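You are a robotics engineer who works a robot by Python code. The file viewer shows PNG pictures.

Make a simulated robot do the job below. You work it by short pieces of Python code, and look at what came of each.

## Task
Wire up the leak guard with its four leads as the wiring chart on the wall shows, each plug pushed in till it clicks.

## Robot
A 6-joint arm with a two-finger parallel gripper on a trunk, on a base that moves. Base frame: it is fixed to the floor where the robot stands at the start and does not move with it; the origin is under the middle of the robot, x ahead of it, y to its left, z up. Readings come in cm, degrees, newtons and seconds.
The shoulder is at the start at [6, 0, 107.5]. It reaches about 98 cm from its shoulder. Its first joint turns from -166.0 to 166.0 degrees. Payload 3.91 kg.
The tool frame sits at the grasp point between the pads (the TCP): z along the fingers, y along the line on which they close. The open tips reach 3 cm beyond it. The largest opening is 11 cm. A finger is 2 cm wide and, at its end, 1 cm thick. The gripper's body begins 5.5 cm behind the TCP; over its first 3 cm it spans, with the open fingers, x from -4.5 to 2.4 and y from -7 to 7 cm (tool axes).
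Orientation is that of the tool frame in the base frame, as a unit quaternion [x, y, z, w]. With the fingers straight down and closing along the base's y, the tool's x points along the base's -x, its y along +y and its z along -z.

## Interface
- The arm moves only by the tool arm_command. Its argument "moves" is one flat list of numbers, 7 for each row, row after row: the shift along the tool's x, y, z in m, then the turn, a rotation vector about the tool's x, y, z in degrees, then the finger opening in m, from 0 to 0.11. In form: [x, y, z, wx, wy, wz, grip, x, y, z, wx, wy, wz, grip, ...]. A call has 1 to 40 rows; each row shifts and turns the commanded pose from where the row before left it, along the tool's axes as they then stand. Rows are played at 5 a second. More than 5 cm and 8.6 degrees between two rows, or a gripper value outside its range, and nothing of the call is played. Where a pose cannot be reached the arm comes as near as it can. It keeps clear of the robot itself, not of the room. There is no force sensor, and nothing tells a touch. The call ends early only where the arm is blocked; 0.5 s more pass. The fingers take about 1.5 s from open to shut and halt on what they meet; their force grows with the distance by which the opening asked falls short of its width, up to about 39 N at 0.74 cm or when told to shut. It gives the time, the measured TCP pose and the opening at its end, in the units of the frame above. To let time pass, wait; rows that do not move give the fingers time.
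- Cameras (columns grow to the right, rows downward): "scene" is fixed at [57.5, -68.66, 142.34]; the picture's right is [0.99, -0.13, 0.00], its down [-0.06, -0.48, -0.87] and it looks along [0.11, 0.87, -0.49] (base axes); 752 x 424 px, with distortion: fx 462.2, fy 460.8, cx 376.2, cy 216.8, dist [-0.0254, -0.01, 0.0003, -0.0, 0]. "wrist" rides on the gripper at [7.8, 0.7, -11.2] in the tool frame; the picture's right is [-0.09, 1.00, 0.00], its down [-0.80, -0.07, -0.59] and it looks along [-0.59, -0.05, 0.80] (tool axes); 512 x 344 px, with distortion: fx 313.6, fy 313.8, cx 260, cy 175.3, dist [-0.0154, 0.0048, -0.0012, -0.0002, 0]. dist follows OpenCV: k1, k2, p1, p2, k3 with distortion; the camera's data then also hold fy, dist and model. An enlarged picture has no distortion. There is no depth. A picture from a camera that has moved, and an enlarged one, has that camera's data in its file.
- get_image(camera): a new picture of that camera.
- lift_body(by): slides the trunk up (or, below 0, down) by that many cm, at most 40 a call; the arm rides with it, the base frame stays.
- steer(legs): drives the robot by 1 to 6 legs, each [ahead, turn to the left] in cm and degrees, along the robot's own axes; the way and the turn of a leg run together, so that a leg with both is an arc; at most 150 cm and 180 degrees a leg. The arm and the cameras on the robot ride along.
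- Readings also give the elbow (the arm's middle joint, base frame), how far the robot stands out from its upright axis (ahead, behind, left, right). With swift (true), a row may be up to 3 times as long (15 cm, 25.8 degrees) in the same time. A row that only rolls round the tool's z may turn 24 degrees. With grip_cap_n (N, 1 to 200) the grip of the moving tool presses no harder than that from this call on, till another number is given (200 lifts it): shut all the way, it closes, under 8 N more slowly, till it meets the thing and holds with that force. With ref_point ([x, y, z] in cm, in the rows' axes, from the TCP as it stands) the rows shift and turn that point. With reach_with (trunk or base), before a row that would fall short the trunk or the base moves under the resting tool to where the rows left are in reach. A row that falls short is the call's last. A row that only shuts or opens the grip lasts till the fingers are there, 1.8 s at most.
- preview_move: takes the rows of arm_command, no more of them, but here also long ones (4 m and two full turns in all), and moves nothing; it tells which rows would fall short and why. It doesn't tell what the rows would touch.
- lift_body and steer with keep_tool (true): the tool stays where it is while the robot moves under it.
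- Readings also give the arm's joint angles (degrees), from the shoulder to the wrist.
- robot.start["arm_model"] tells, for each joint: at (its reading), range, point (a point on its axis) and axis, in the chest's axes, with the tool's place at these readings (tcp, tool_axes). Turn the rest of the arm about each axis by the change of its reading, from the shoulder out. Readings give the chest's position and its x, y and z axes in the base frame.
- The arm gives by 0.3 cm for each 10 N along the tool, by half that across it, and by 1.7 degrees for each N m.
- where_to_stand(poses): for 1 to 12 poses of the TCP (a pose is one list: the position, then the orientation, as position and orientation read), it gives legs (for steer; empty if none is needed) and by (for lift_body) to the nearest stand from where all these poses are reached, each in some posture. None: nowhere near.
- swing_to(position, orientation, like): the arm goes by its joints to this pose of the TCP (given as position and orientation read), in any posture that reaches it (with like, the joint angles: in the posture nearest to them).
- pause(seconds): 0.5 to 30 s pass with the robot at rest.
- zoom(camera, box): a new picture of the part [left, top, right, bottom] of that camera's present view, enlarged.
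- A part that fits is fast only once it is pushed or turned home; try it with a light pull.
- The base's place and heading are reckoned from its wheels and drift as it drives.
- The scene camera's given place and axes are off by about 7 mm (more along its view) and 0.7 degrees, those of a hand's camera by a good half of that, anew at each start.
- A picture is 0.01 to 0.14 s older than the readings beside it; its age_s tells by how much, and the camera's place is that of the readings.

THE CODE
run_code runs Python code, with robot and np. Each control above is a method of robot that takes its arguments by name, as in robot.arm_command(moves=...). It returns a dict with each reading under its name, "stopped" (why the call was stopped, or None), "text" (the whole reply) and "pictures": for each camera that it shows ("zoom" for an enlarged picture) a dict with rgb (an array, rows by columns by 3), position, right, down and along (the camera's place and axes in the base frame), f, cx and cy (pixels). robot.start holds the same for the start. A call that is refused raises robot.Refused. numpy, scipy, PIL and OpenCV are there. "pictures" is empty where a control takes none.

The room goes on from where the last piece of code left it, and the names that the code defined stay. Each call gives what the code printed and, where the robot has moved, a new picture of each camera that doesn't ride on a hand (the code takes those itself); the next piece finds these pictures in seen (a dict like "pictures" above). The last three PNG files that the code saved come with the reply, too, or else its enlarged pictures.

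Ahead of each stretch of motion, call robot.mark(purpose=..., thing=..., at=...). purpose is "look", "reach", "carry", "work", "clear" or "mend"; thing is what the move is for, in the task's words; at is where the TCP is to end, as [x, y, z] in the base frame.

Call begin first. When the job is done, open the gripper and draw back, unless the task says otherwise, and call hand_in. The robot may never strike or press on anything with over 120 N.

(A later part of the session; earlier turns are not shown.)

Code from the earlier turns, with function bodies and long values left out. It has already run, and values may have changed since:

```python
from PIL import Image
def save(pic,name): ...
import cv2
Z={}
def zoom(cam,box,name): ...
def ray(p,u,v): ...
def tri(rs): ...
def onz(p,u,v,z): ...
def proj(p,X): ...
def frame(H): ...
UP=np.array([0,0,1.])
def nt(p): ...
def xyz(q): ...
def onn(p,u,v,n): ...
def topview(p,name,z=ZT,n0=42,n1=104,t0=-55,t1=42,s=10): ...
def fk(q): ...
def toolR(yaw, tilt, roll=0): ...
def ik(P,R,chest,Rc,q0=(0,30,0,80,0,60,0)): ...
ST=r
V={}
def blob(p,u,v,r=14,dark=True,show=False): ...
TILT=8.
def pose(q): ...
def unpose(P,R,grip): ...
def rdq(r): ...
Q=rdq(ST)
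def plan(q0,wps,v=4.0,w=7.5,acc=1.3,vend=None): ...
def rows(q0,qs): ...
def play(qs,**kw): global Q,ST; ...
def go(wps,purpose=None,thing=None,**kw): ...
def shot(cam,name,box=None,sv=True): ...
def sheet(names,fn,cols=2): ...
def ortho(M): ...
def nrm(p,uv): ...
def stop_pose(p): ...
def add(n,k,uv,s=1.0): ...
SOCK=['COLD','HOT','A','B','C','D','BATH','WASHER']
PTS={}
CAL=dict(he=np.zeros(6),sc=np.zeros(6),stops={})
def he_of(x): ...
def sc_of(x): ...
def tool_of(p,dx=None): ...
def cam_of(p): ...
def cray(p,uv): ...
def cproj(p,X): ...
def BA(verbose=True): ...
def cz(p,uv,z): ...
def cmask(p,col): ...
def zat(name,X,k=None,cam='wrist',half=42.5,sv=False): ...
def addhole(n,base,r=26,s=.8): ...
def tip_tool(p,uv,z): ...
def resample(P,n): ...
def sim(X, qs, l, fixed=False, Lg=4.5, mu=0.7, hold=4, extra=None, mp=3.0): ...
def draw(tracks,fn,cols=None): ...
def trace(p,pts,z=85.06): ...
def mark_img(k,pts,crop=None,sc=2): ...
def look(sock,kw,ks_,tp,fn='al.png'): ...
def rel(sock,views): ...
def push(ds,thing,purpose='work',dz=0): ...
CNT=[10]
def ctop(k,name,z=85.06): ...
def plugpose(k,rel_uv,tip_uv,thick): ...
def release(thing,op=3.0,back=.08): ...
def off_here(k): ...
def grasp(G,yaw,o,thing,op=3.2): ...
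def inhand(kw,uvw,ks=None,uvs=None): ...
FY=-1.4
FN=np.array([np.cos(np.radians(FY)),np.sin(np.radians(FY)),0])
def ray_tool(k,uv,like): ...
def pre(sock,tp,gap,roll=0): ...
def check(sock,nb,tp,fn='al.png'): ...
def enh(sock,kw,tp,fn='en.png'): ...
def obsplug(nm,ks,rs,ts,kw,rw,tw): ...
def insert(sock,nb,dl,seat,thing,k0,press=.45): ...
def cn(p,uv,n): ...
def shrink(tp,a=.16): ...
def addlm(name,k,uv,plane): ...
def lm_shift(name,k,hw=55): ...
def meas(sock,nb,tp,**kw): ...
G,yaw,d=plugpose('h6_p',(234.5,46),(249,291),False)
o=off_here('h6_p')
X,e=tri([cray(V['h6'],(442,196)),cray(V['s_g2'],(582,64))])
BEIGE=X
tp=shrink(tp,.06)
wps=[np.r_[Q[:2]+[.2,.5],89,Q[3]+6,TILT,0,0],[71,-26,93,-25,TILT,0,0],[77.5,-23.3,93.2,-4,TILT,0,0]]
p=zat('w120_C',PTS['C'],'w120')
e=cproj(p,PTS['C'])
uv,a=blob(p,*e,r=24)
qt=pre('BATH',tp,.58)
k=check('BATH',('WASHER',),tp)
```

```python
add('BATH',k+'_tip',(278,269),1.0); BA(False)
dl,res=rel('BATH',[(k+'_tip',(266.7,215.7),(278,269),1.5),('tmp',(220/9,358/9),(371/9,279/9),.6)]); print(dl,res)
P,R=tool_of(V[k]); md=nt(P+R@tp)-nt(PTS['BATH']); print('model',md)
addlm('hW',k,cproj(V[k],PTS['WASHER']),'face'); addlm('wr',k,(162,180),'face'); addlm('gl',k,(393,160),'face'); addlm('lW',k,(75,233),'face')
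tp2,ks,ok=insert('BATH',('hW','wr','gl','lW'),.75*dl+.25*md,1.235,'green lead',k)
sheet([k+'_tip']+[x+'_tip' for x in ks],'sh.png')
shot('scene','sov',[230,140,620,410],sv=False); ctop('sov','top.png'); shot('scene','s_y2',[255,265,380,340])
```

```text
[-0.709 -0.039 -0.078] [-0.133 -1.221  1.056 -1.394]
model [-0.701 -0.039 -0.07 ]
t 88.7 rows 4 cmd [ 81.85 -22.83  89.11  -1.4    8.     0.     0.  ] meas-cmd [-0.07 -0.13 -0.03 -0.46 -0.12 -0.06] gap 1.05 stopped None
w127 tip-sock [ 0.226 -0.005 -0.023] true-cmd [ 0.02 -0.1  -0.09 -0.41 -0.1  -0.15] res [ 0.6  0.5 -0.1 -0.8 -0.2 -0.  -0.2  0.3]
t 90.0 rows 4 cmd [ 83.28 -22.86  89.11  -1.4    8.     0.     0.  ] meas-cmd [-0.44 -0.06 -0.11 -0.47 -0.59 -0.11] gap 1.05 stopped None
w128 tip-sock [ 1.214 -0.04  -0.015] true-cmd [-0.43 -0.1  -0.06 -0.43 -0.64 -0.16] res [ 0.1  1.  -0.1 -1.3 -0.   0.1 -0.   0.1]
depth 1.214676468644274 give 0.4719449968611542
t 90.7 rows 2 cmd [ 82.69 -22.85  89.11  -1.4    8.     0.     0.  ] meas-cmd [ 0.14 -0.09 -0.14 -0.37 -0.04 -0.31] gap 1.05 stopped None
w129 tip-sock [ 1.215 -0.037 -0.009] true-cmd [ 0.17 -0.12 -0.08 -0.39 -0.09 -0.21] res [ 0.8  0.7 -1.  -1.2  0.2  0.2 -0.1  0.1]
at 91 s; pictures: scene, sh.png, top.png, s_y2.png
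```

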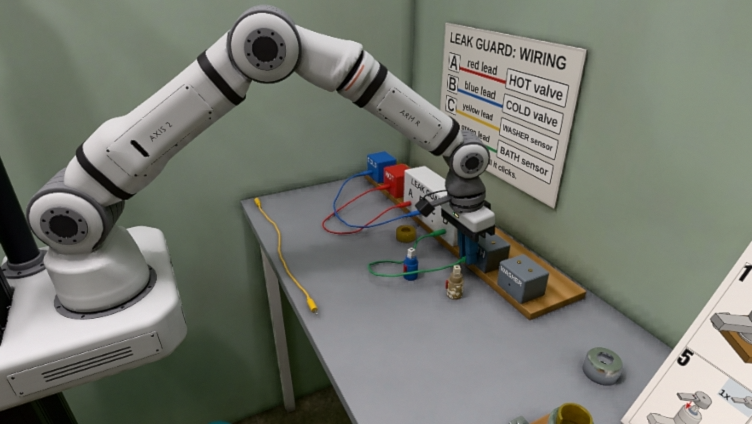

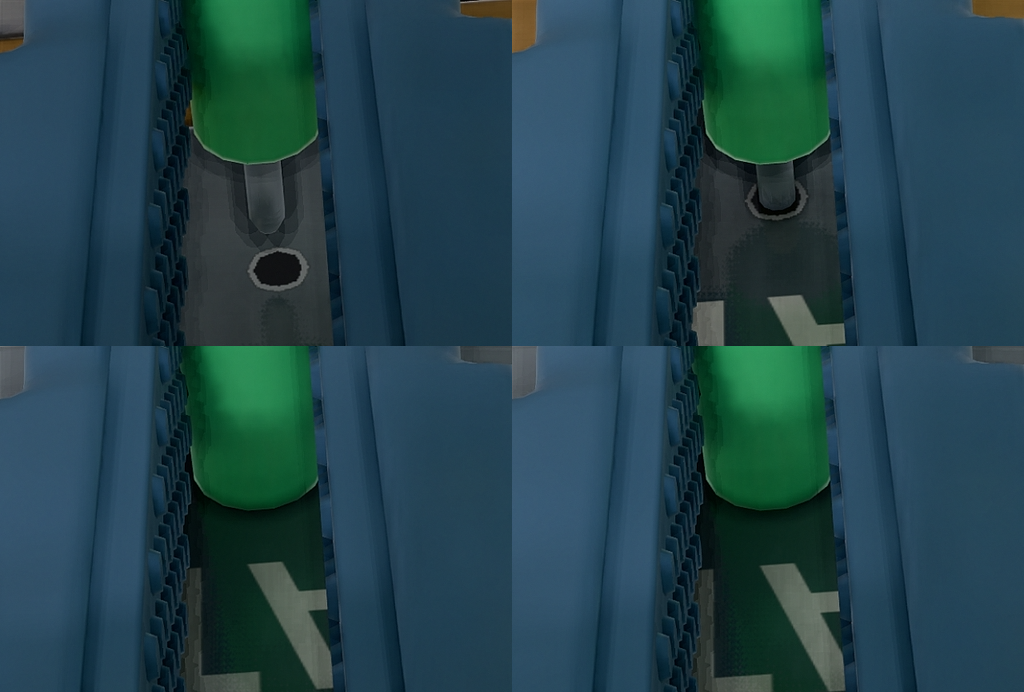

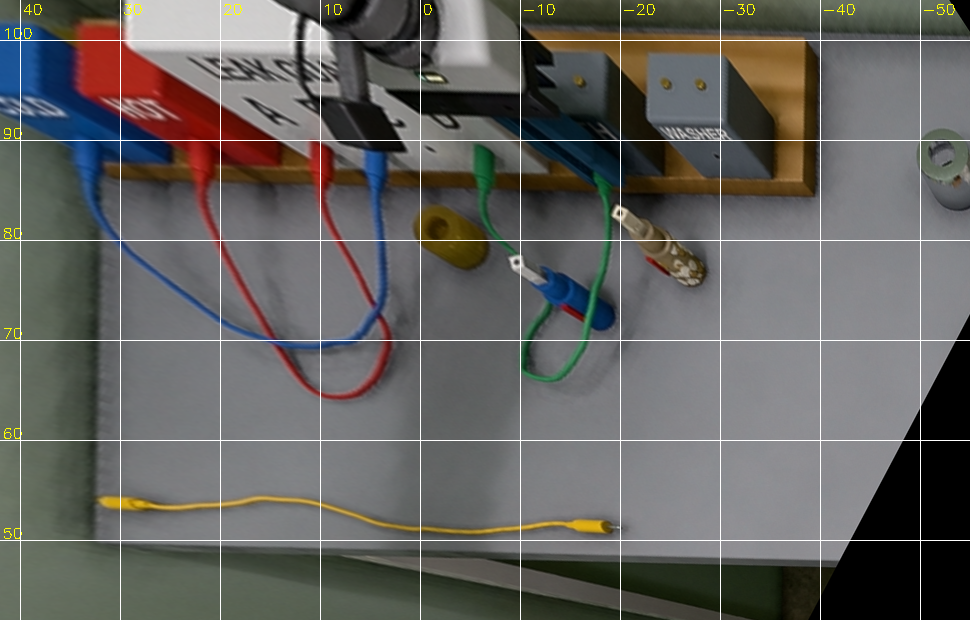

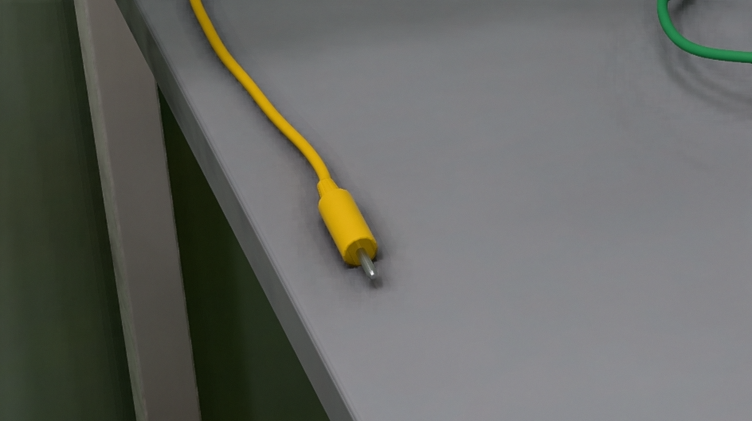

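```python
G,yaw,d=plugpose('s_y2',(326,184),(371,273),False)
q2=release('green lead'); q2[2]+=.5; q2[0]+=.3
OFF=np.array([.17,-.04,0])
h=G-OFF-d*.3; h[2]=89.3
wps=[np.r_[q2[:3],FY,TILT,0,3.0],[77,-22.3,97,-12,TILT,0,3.2],[62,-19.5,97,-58,TILT,0,3.6],np.r_[h[:2]+[1.6,0],92.6,yaw+7,TILT,0,3.6],np.r_[h,yaw,TILT,0,3.6]]
pv=robot.preview_move(moves=rows(Q,plan(Q,wps,v=3.8,acc=1.2))); print(pv['text'])
print(ik(*pose(wps[-1]),np.array(ST['chest position']),np.array(ST['chest axes']).T))
assert 'every row is in reach' in pv['text']
go(wps,'reach','yellow lead',v=3.8,acc=1.2)
shot('wrist','h7'); shot('wrist','h7_p',[205,65,335,165])
```

```text
len 4.969434873951014 G [ 51.314 -17.483  85.504] yaw -93.45599135838815
t 91.5 rows 1 cmd [ 82.69 -22.85  89.11  -1.4    8.     0.     3.  ] meas-cmd [ 0.12 -0.08 -0.05 -0.37 -0.04 -0.31] gap 2.97 stopped None
every row is in reach
(array([ 18.227,  17.857, 137.997, -19.851,  23.344,  93.437]), np.float64(2.842170943040401e-14))
t 95.4 rows 17 cmd [ 51.16 -17.14  89.3  -93.46   8.     0.     3.6 ] meas-cmd [ 0.15  0.09  0.04 -0.01  0.07 -0.24] gap 3.55 stopped None
at 95 s; pictures: scene, h7.png, h7_p.png
```

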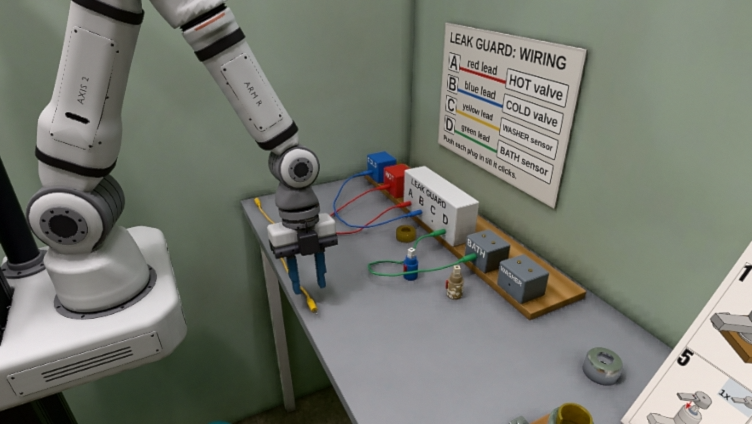

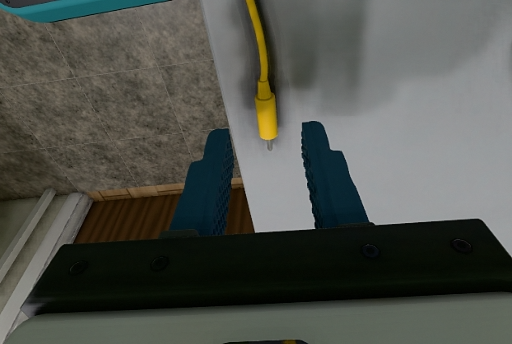

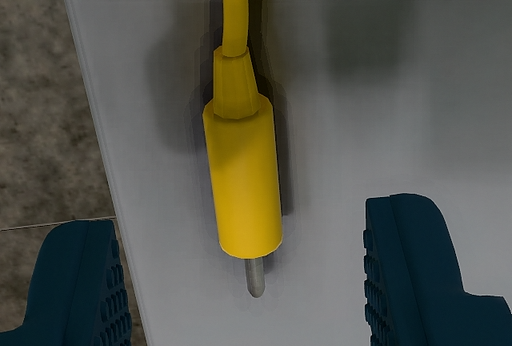

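```python
G,yaw,d=plugpose('h7_p',(231.5,54),(256.5,289),False); o=off_here('h7_p')
grasp(G-d*.05,yaw,o,'yellow lead',op=3.0)
shot('wrist','g7',sv=False); shot('wrist','g7_p',[200,100,350,220],sv=False); shot('wrist','g7_tip',[226,150,311,207],sv=False); shot('scene','sg7',[255,265,380,340]); sheet(['g7_p','g7_tip'],'sh.png')
```

```text
len 4.9987839790021145 G [ 51.313 -17.55   85.504] yaw -92.81863305197398
off [ 0.16  0.06 -0.01  0.03  0.04 -0.22]
t 97.4 rows 6 cmd [ 51.15 -17.51  85.52 -92.84   8.     0.     0.  ] meas-cmd [ 0.24  0.02  0.01 -0.05  0.   -0.19] gap 1.07 stopped None
at 97 s; pictures: scene, sg7.png, sh.png
```

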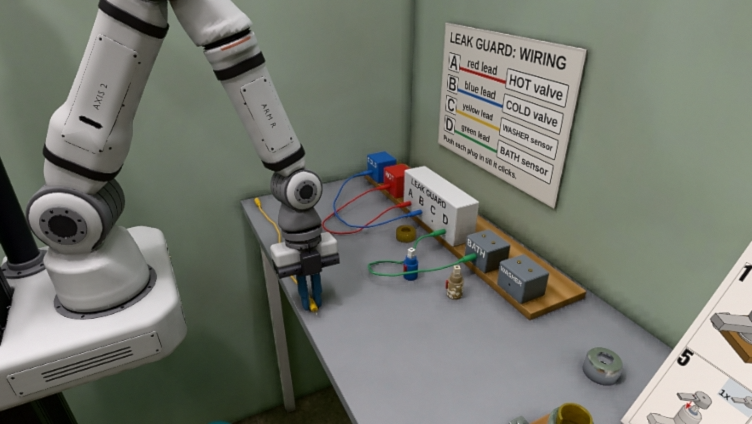

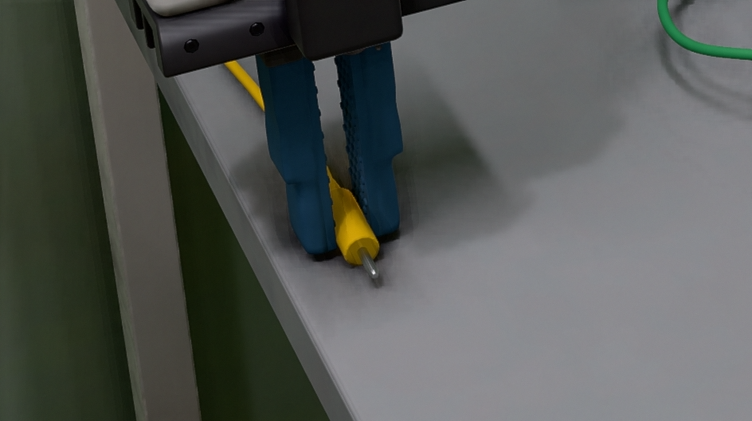

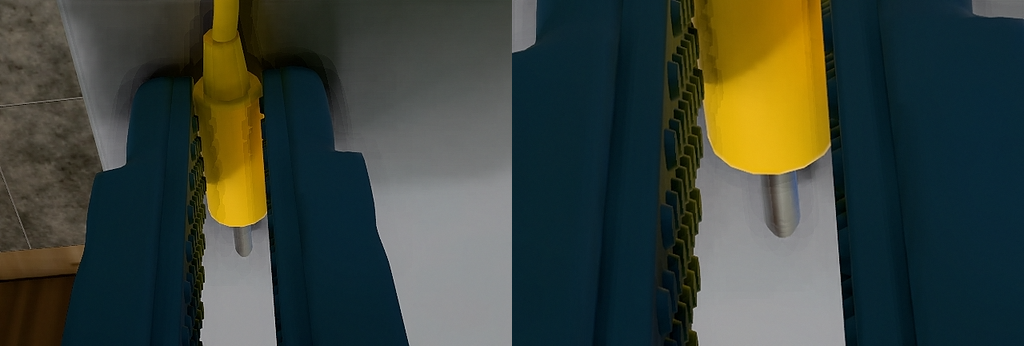

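```python
tp=inhand('g7_tip',(270,220),'sg7',(371,273)); tp=shrink(tp,.06); print(tp)
OFF=np.array([.1,-.09,-.04])
qt=pre('WASHER',tp,.58); print(qt)
wps=[np.r_[Q[:2]+[.7,-2],87.5,Q[3]+4,TILT,0,0],[55.5,-27,90.5,-74,TILT,0,0],[63.5,-33.8,92,-48,TILT,0,0],[73,-35,91.7,-17,TILT,0,0],qt+[-1.8,-.15,.6,-1,0,0,0],qt]
pv=robot.preview_move(moves=rows(Q,plan(Q,wps,v=3.0,acc=.9,vend=.35))); print(pv['text']); assert 'every row is in reach' in pv['text']
go(wps,'carry','yellow lead',v=3.0,acc=.9,vend=.35)
k=check('WASHER',(),tp); enh('WASHER',k,tp)
```

```text
by table [-3.04  0.    3.06]
by scene [-2.969 -0.043  2.986] [0.05, 0.05]
[-2.967 -0.02   2.976]
[ 80.556 -33.34   89.14   -1.4     8.      0.      0.   ]
every row is in reach
t 102.0 rows 21 cmd [ 80.56 -33.34  89.14  -1.4    8.     0.     0.  ] meas-cmd [ 0.02 -0.08  0.09 -0.23  0.21 -0.25] gap 1.06 stopped None
w130 tip-sock [-0.609  0.044  0.069] true-cmd [ 0.07 -0.05  0.01 -0.25  0.2  -0.16]
tip - socket [-0.609  0.044  0.069]
wrist tip [267.571 219.681] hole [269.113 257.073] scene tip [358.645 212.3  ] hole [374.323 209.202]
(177, 129, 3) (319, 164, 6)
tip-sock [-0.609  0.044  0.069] px/cm 272.5006661733285 [225.803 303.703] [366.905 275.814]
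at 102 s; pictures: scene, al.png, w130.png, en.png
```

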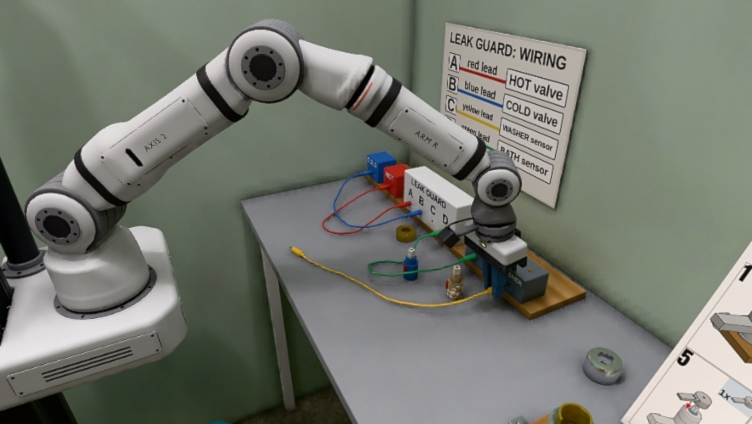

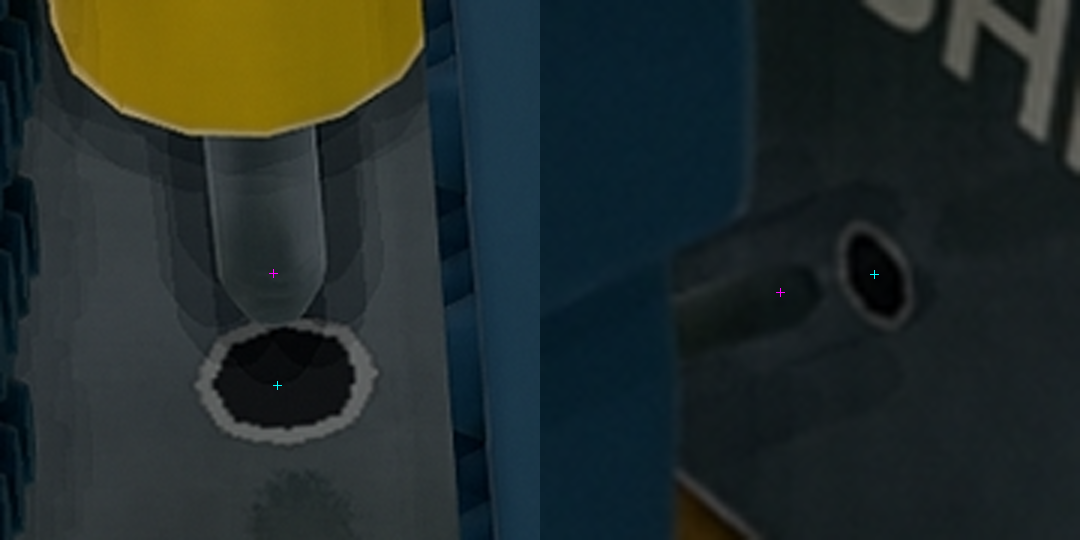

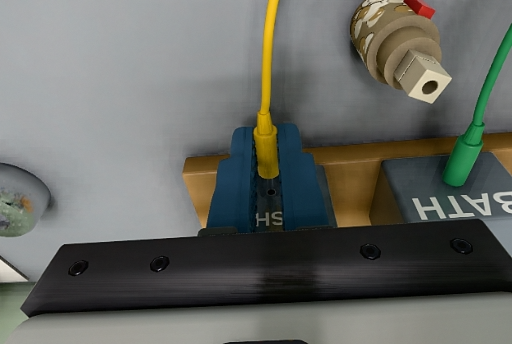

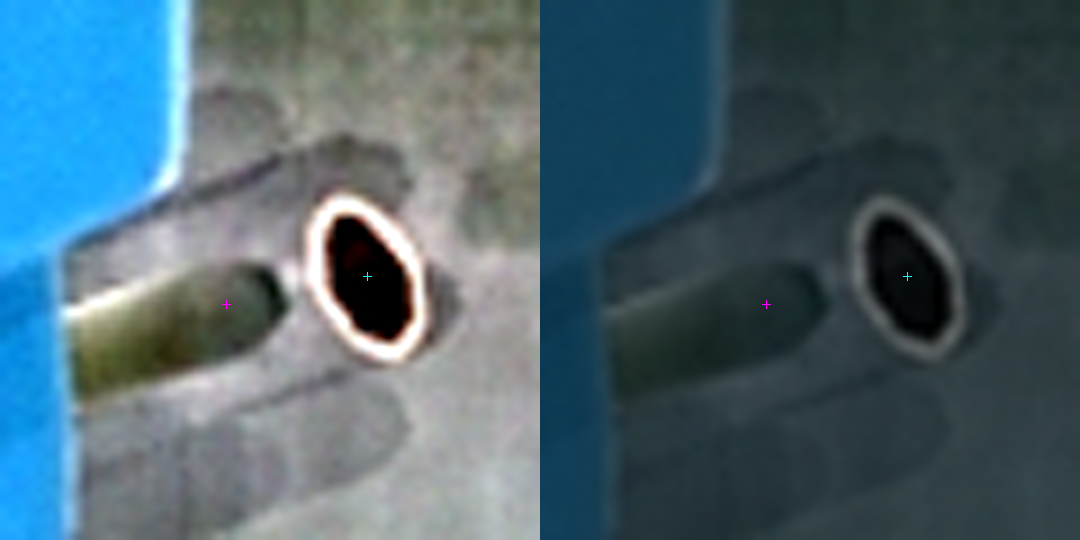

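```python
add('WASHER',k+'_tip',(272,255.7),1.0); BA(False)
dl,res=rel('WASHER',[(k+'_tip',(267,219),(272,255.7),1.5),('tmp',(240/9,309/9),(367/9,279/9),.6)]); print(dl,res)
P,R=tool_of(V[k]); md=nt(P+R@tp)-nt(PTS['WASHER']); print('model',md)
addlm('bc',k,(188,158),84.9); addlm('bl',k,(384,162),'face'); addlm('lH',k,(428,204),'face'); addlm('lB',k,(488,197),'face')
tp2,ks,ok=insert('WASHER',('bc','bl','lH','lB'),.75*dl+.25*md,1.225,'yellow lead',k)
sheet([k+'_tip']+[x+'_tip' for x in ks],'sh.png')
shot('scene','sov',[230,140,620,410],sv=False); ctop('sov','top.png'); shot('scene','s_y1',[250,220,375,295])
```

```text
[-0.586  0.008  0.063] [ 0.062  0.519 -0.401  0.543]
model [-0.599  0.015  0.074]
t 103.2 rows 4 cmd [ 81.39 -33.36  89.07  -1.4    8.     0.     0.  ] meas-cmd [ 0.1  -0.14  0.1  -0.23  0.09 -0.23] gap 1.06 stopped None
w131 tip-sock [ 0.236 -0.001 -0.027] true-cmd [ 0.06 -0.06 -0.   -0.21  0.09 -0.14] res [ 0.1 -0.2 -0.3 -0.  -0.2  0.1  0.4  0. ]
t 104.3 rows 4 cmd [ 82.82 -33.39  89.07  -1.4    8.     0.     0.  ] meas-cmd [-0.29 -0.13  0.03 -0.24 -0.48 -0.14] gap 1.06 stopped None
w132 tip-sock [ 1.263 -0.034 -0.034] true-cmd [-0.34 -0.06  0.02 -0.17 -0.52 -0.16] res [ 0.2  0.2 -0.5 -0.8 -0.   0.5  0.2 -0. ]
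depth 1.263267928519326 give 0.41274415769878203
t 104.9 rows 2 cmd [ 82.29 -33.38  89.07  -1.4    8.     0.     0.  ] meas-cmd [ 0.24 -0.13  0.01 -0.25 -0.03 -0.21] gap 1.06 stopped None
w133 tip-sock [ 1.261 -0.033 -0.029] true-cmd [ 0.19 -0.07  0.   -0.26 -0.05 -0.27] res [ 0.1  0.3  0.  -1.4 -0.2  0.3  0.1  0.5]
at 105 s; pictures: scene, sh.png, top.png, s_y1.png
```

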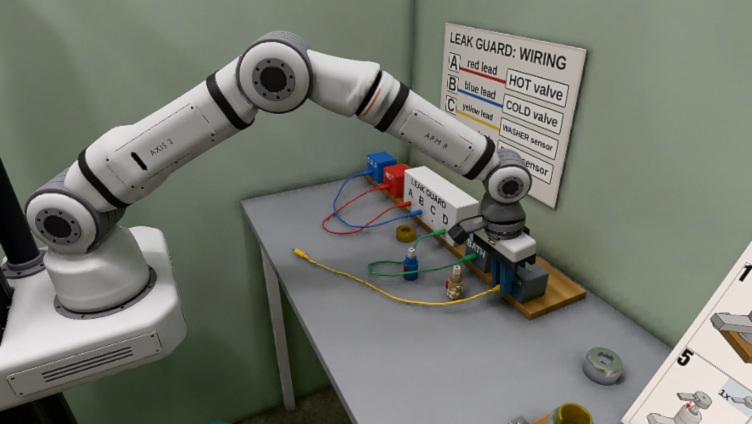

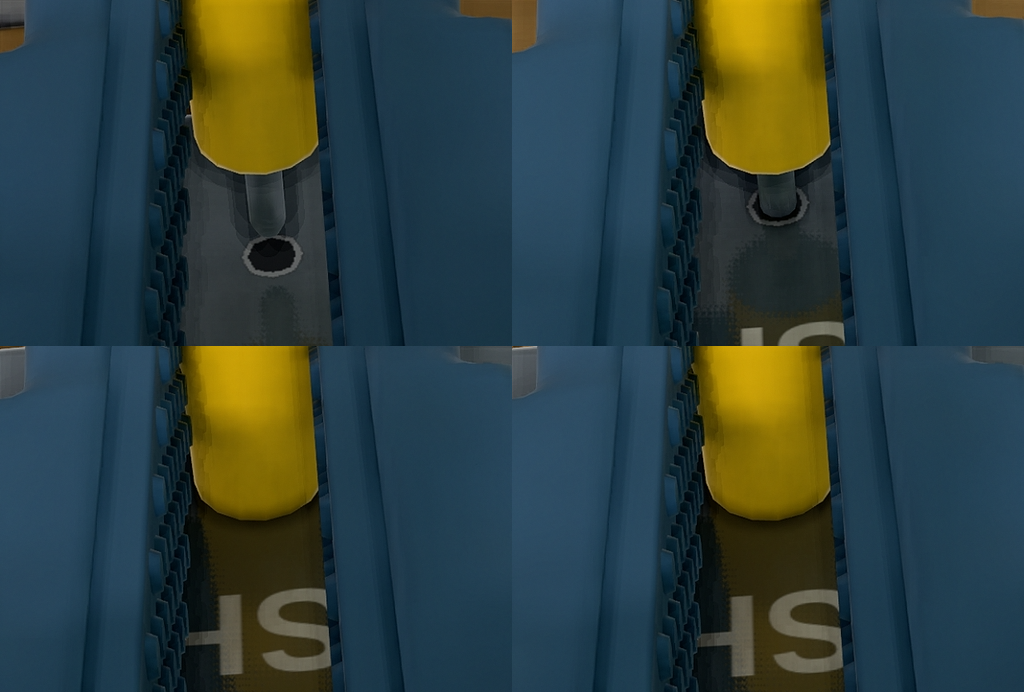

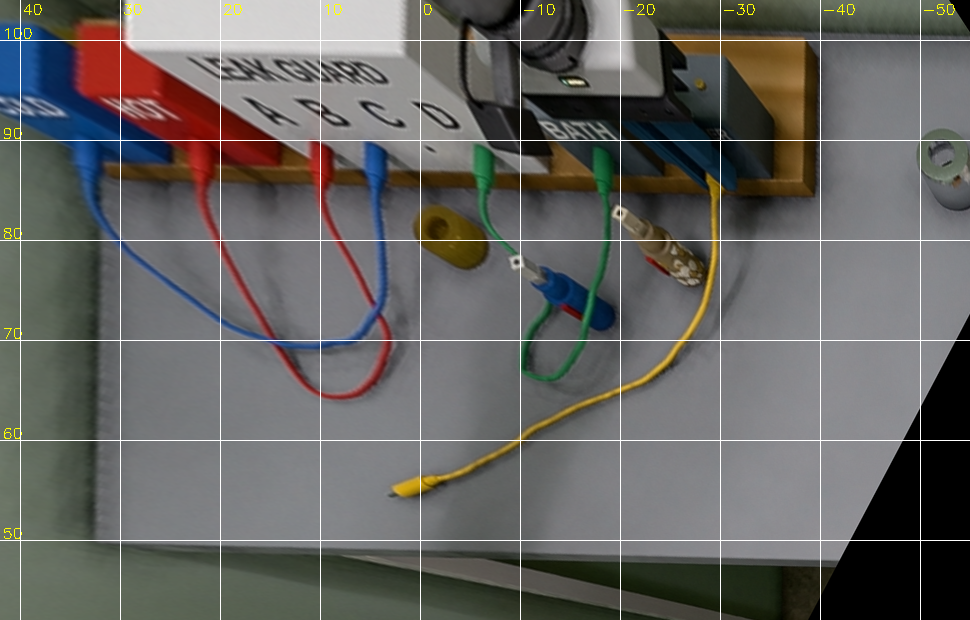

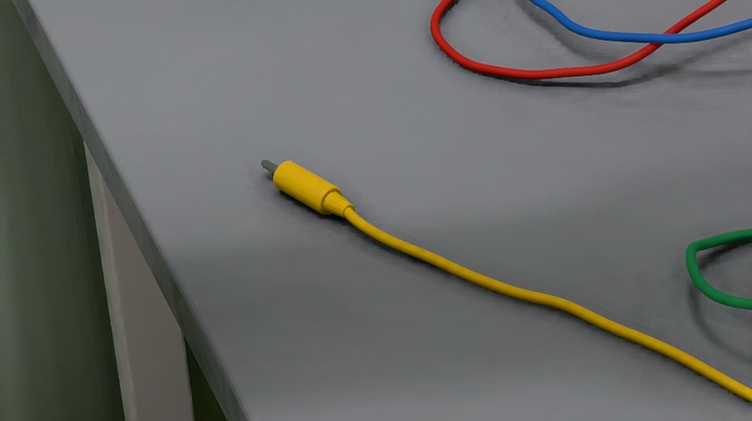

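```python
G,yaw,d=plugpose('s_y1',(347,212),(266,164),False)
q2=release('yellow lead'); q2[2]+=.5; q2[0]+=.3
OFF=np.array([.2,.02,-.02])
h=G-OFF-d*.3; h[2]=89.3
wps=[np.r_[q2[:3],FY,TILT,0,3.0],[77,-30,97.5,12,TILT,0,3.2],[64,-14,98,62,TILT,0,3.6],np.r_[h[:2]+[1,-1.8],92.6,yaw-8,TILT,0,3.6],np.r_[h,yaw,TILT,0,3.6]]
pv=robot.preview_move(moves=rows(Q,plan(Q,wps,v=3.8,acc=1.2))); print(pv['text'])
assert 'every row is in reach' in pv['text']
go(wps,'reach','yellow lead',v=3.8,acc=1.2)
shot('wrist','h8'); shot('wrist','h8_p',[205,65,335,165])
```

```text
len 4.986154430274143 G [55.303 -0.568 85.504] yaw 109.4260601042685
t 105.7 rows 1 cmd [ 82.29 -33.38  89.07  -1.4    8.     0.     3.  ] meas-cmd [ 0.28  0.02  0.   -0.11 -0.12 -0.09] gap 3.02 stopped None
every row is in reach
t 110.2 rows 20 cmd [ 55.2   -0.87  89.3  109.43   8.     0.     3.6 ] meas-cmd [ 0.18  0.02  0.07  0.01 -0.05  0.11] gap 3.56 stopped None
at 110 s; pictures: scene, h8.png, h8_p.png
```

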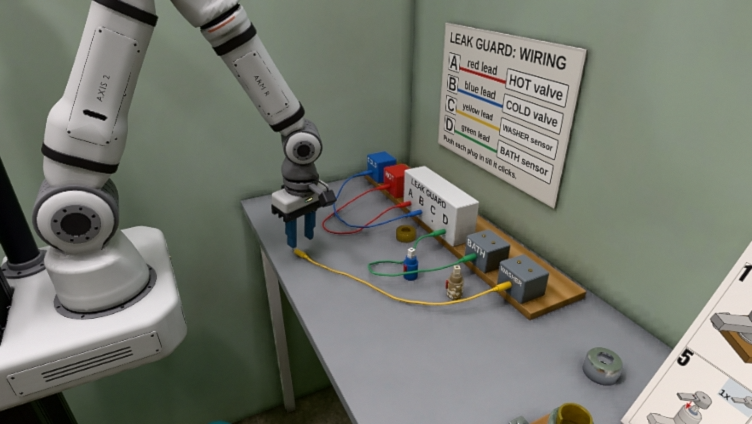

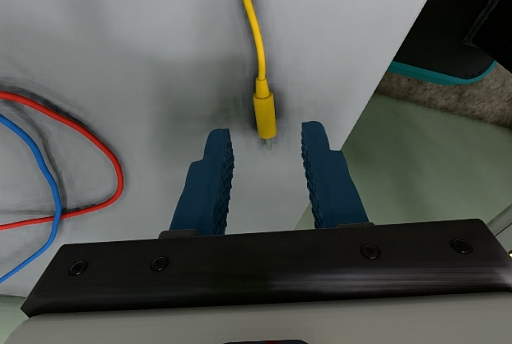

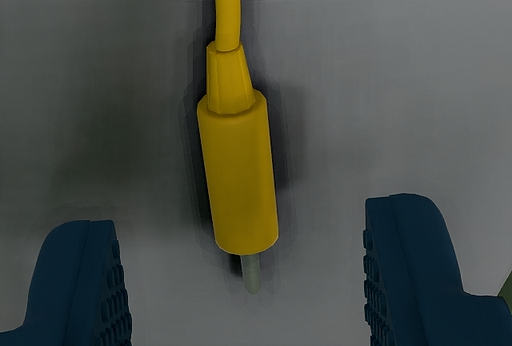

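```python
G,yaw,d=plugpose('h8_p',(225,49),(252.5,286),False); o=off_here('h8_p')
grasp(G-d*.05,yaw,o,'yellow lead',op=3.0)
shot('wrist','g8',sv=False); shot('wrist','g8_p',[200,100,350,220],sv=False); shot('wrist','g8_tip',[226,150,311,207],sv=False); shot('scene','sg8',[250,220,375,295],sv=False); sheet(['g8_p','g8_tip','sg8'],'sh.png')
assert .95<ST['finger_gap']<1.2
wps=[np.r_[Q[:2]+[.4,-.2],89.5,Q[3]-5,TILT,0,0],[59,-1.8,96.5,72,TILT,0,0],[68,-4,97,28,TILT,0,0]]
go(wps,'carry','yellow lead',v=3.0,acc=.9)
shot('wrist','w140'); shot('scene','s140',[320,170,540,330])
```

```text
len 5.024947786236058 G [55.275 -0.459 85.504] yaw 110.27741205617608
off [ 0.17  0.    0.05 -0.04 -0.07  0.19]
t 112.3 rows 6 cmd [ 55.11  -0.52  85.52 110.3    8.     0.     0.  ] meas-cmd [ 0.12 -0.1  -0.01 -0.08 -0.19  0.37] gap 1.05 stopped None
t 115.8 rows 15 cmd [68. -4. 97. 28.  8.  0.  0.] meas-cmd [ 0.12  0.01  0.    0.13 -0.25 -0.04] gap 1.05 stopped None
at 116 s; pictures: scene, sh.png, w140.png, s140.png
```

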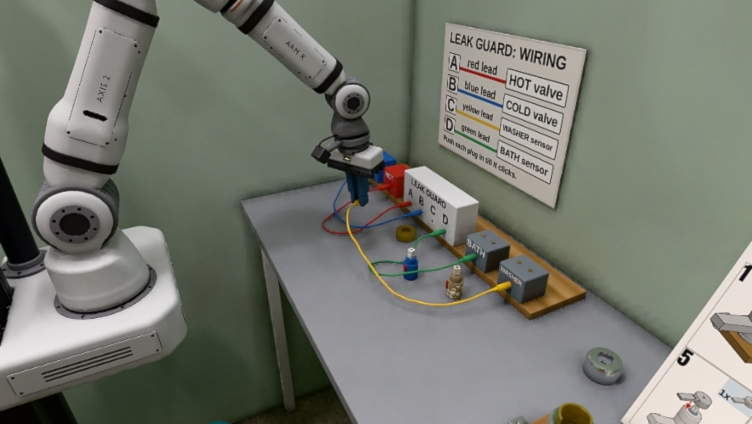

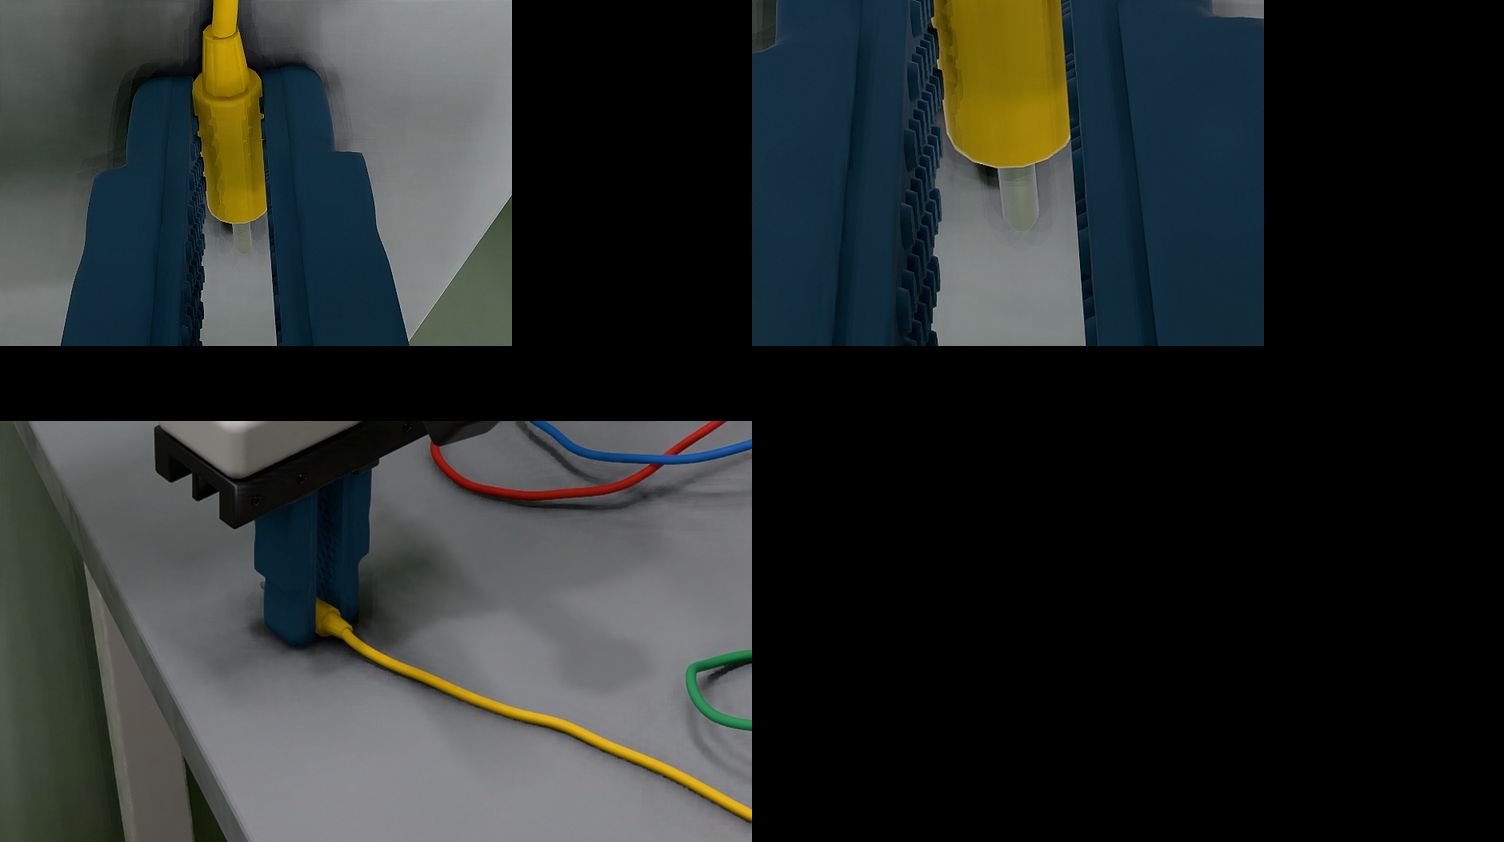

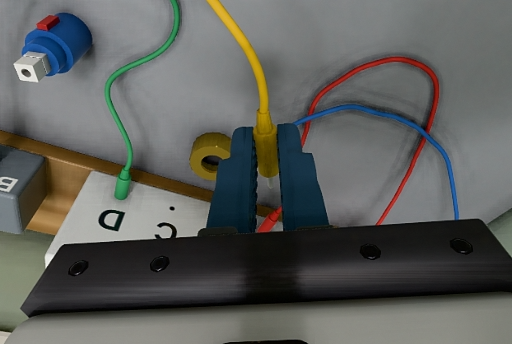

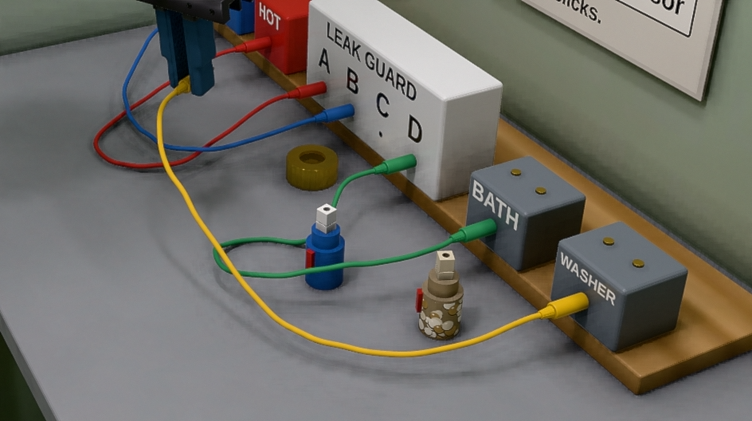

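```python
CNT[0]=145
tp=shrink(inhand('g8_tip',(268,213)),.11); print(tp)
OFF=np.array([.14,-.08,0])
qt=pre('C',tp,.58); print(qt)
go([[74,-6,93,8,TILT,0,0],qt+[-1.6,.05,.7,.5,0,0,0],qt],'carry','yellow lead',v=2.6,acc=.9,vend=.35)
k=check('C',(),tp); enh('C',k,tp)
```

```text
by table [-2.873 -0.009  2.96 ]
[-2.805 -0.006  2.874]
[81.341 -6.854 89.03  -1.4    8.     0.     0.   ]
t 118.6 rows 12 cmd [81.34 -6.85 89.03 -1.4   8.    0.    0.  ] meas-cmd [ 0.12  0.09 -0.05 -0.11 -0.12 -0.09] gap 1.05 stopped None
w146 tip-sock [-0.56   0.175 -0.111] true-cmd [ 0.16  0.09 -0.11 -0.16 -0.16 -0.04]
tip - socket [-0.56   0.175 -0.111]
wrist tip [268. 213.] hole [256.032 262.644] scene tip [360.783 214.137] hole [375.607 210.244]
(177, 123, 3) (320, 165, 6)
tip-sock [-0.56   0.175 -0.111] px/cm 229.1814866594168 [236.048 311.231] [369.464 276.193]
at 119 s; pictures: scene, al.png, w146.png, en.png
```

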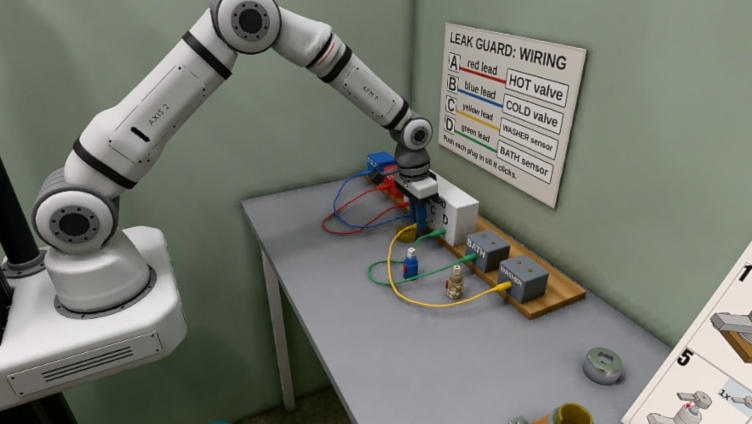

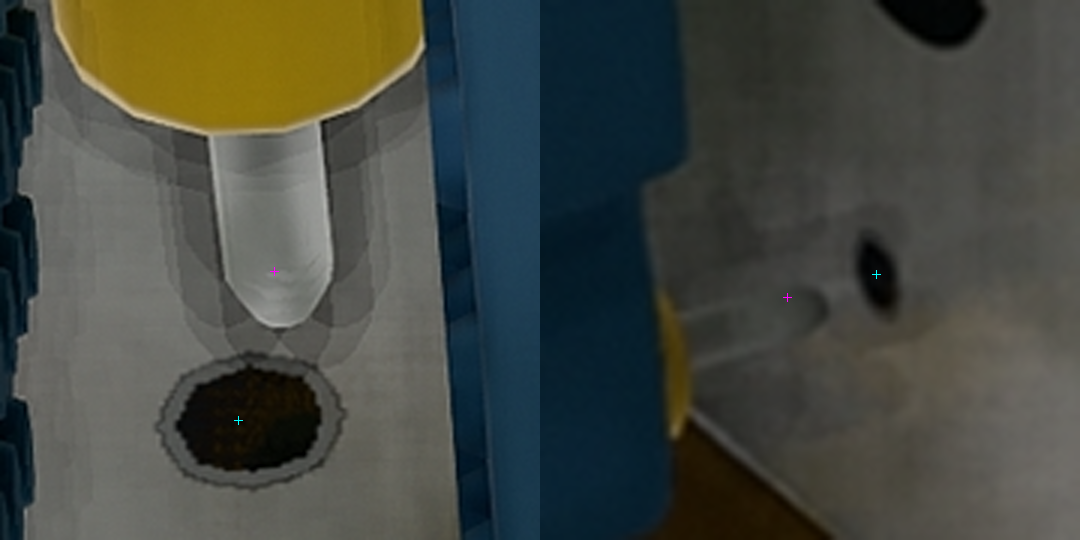

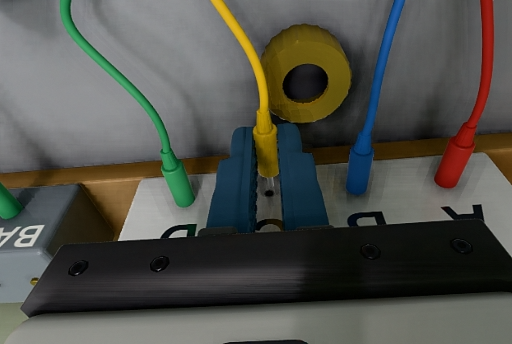

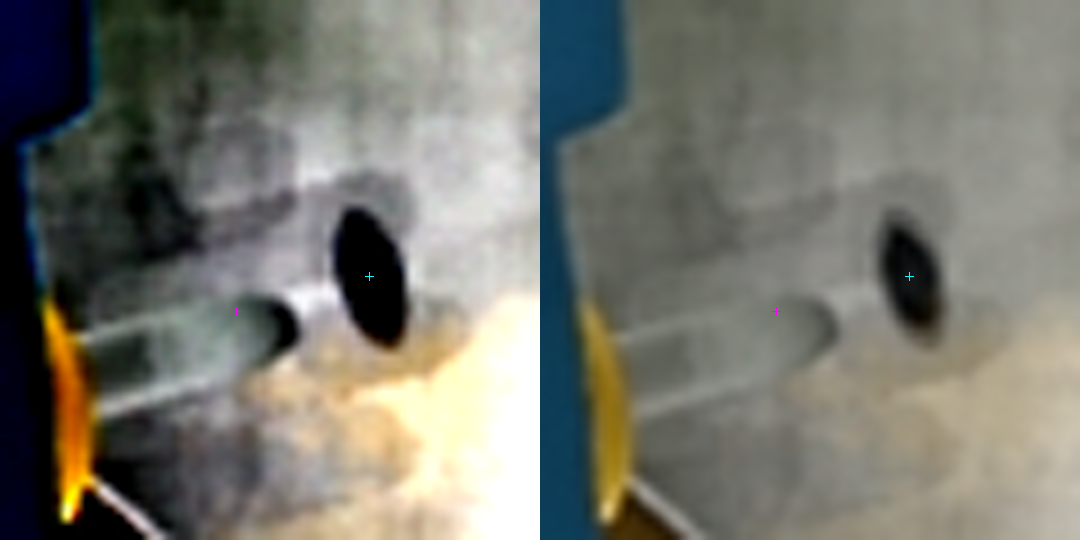

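```python
add('C',k+'_tip',(260.3,263),1.0); BA(False)
dl,res=rel('C',[(k+'_tip',(269.3,214),(260.3,263),1.5),('tmp',(258/9,333/9),(371/9,278/9),.6)]); print(dl,res)
P,R=tool_of(V[k]); md=nt(P+R@tp)-nt(PTS['C']); print('model',md)
addlm('gl',k,(139,181),'face'); addlm('gr',k,(484,156),'face'); addlm('lA',k,(455,212),'face'); addlm('lB',k,(362,214),'face')
tp2,ks,ok=insert('C',('gl','gr','lA','lB'),.75*dl+.25*md,1.225,'yellow lead',k)
sheet([k+'_tip']+[x+'_tip' for x in ks],'sh.png')
```

```text
[-0.464  0.139 -0.206] [-0.033 -0.339  0.334 -0.433]
model [-0.567  0.135 -0.114]
t 119.6 rows 4 cmd [82.08 -7.   89.21 -1.4   8.    0.    0.  ] meas-cmd [ 0.05  0.14 -0.14 -0.11 -0.23 -0.07] gap 1.05 stopped None
w147 tip-sock [ 0.13  -0.013  0.02 ] true-cmd [ 0.03  0.04 -0.09 -0.15 -0.26 -0.  ] res [-0.  -0.1  0.  -0.3  0.2  0.1 -0.3  0.3]
t 120.6 rows 4 cmd [83.51 -7.03 89.21 -1.4   8.    0.    0.  ] meas-cmd [-0.34  0.01 -0.12 -0.23 -0.8   0.03] gap 1.05 stopped None
w148 tip-sock [ 1.205 -0.033  0.004] true-cmd [-0.32  0.06 -0.07 -0.16 -0.86  0.02] res [-0.3 -0.1  0.2 -0.7 -0.5  0.5  0.5  0.2]
depth 1.2049646586425014 give 0.4708986163928728
t 121.3 rows 2 cmd [82.91 -7.02 89.21 -1.4   8.    0.    0.  ] meas-cmd [ 0.24  0.   -0.16 -0.23 -0.1   0.04] gap 1.05 stopped None
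w149 tip-sock [ 1.201 -0.035  0.016] true-cmd [ 0.27  0.04 -0.1  -0.15 -0.07  0.05] res [ 0.1 -0.1  0.  -0.6 -0.1  0.1  0.1  0.7]
at 121 s; pictures: scene, sh.png
```

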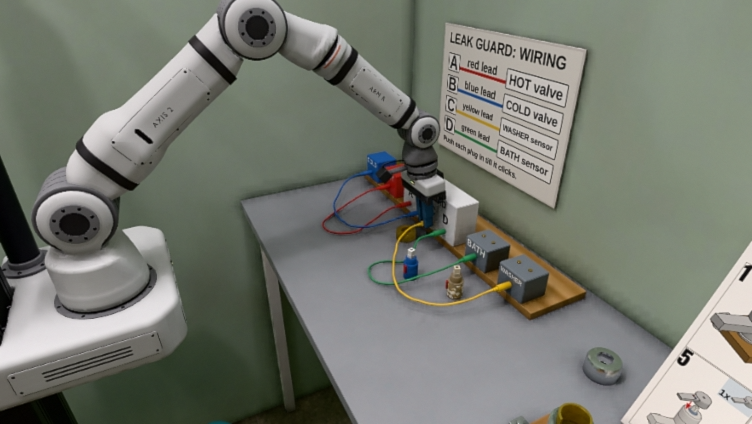

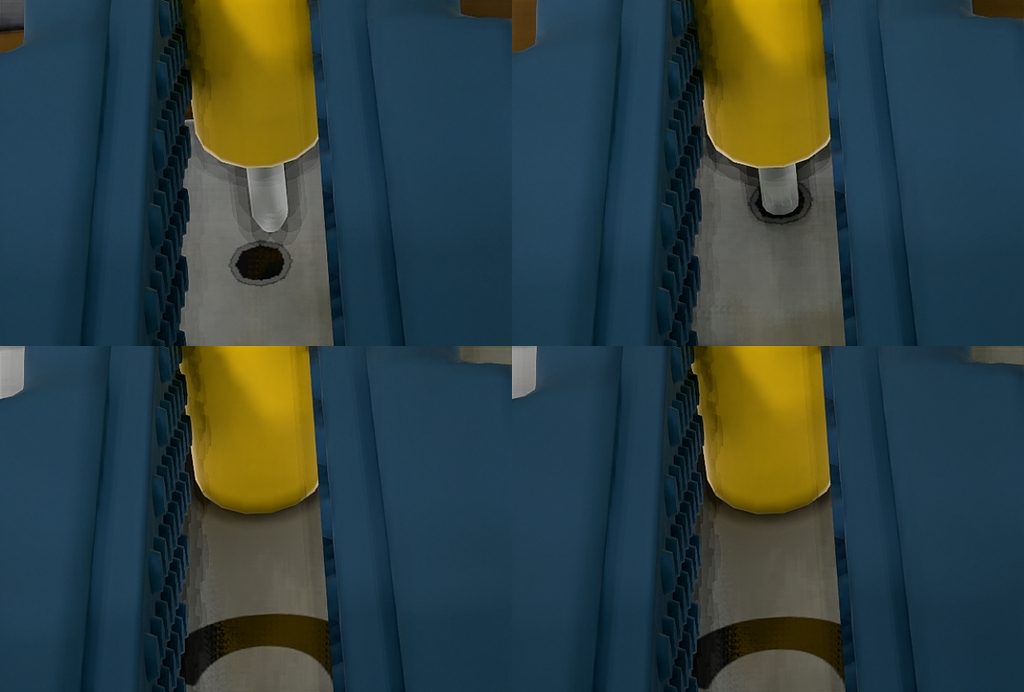

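```python
q2=release('yellow lead'); q2[2]+=.5
go([np.r_[q2[:3],FY,TILT,0,3.0],[76,-6,99,FY,TILT,0,5],[64,-4.5,108,FY,TILT,0,8]],'clear','yellow lead',v=3.5,acc=1.1)
shot('wrist','fin'); shot('scene','f1',[345,145,470,240],sv=False); shot('scene','f2',[420,215,545,310],sv=False); shot('scene','f3',[375,185,500,255],sv=False); shot('scene','f4',[310,140,600,330],sv=False)
sheet(['f1','f2','f3','f4'],'sh.png')
```

```text
t 122.1 rows 1 cmd [82.91 -7.02 89.21 -1.4   8.    0.    3.  ] meas-cmd [ 0.12 -0.02 -0.02 -0.23 -0.1   0.04] gap 2.96 stopped None
t 124.8 rows 11 cmd [ 64.   -4.5 108.   -1.4   8.    0.    8. ] meas-cmd [ 0.13  0.03 -0.07 -0.23 -0.22  0.05] gap 7.95 stopped None
at 125 s; pictures: scene, fin.png, sh.png
```

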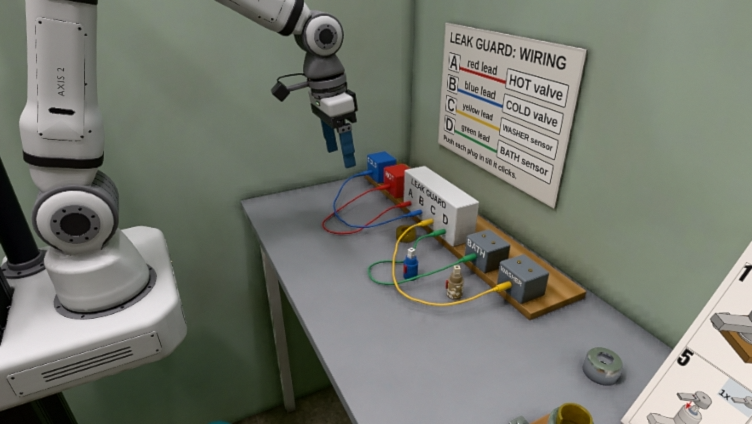

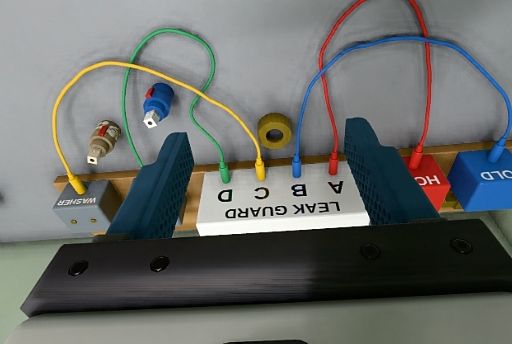

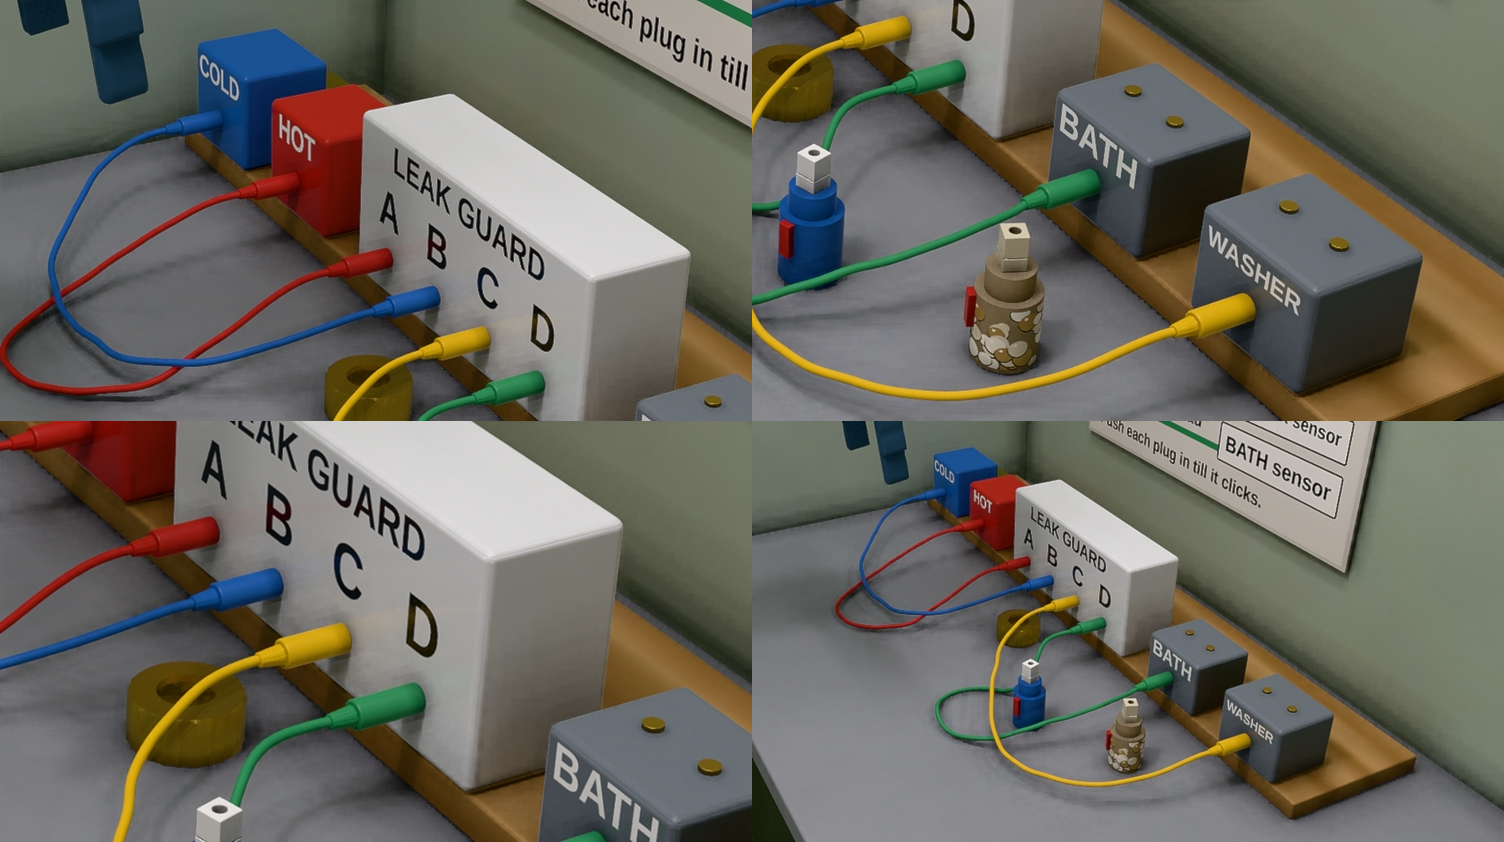

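```python
tiles=[]
side=np.cross(UP,xyz(FN))
for n in SOCK:
    p=zat('tmp',PTS[n],'s7b',cam='scene'); c=cproj(p,PTS[n]-xyz(FN)*1.8); x0,y0=int(c[0]-60),int(c[1]-40)
    im=cv2.resize(np.clip(np.asarray(p['rgb']).astype(float)[y0:y0+80,x0:x0+120]*1.4,0,255).astype(np.uint8),None,fx=3,fy=3,interpolation=cv2.INTER_CUBIC)
    for dd in (0,3.0):
        for a in np.linspace(0,2*np.pi,20,endpoint=False):
            u,v=(cproj(p,PTS[n]-xyz(FN)*dd+.6*(np.cos(a)*UP+np.sin(a)*side))-(x0,y0)+.5)*3-.5; cv2.circle(im,(int(round(u)),int(round(v))),1,(255,255,255),-1)
    cv2.putText(im,n,(4,16),0,.6,(255,0,255),2); tiles.append(im)
Image.fromarray(np.vstack([np.hstack(tiles[:4]),np.hstack(tiles[4:])])).save('seated.png')
print('blue cartridge',cz(V['f2'],(814-752,152),91.56),nt(PTS['cart'])); print('beige',cz(V['f2'],(1015-752,230),91.5),nt(BEIGE))
print('nut',cz(V['f3'],(186,690-421),86.9),cz(Z['m'],(263,68),86.9))
```

```text
blue cartridge [ 72.465 -18.041  91.56 ] [ 72.436 -18.043  91.542]
beige [ 76.867 -27.083  91.5  ] [ 76.855 -27.112  91.498]
nut [79.578 -4.318 86.9  ] [79.629 -4.231 86.9  ]
at 125 s; pictures: seated.png
```

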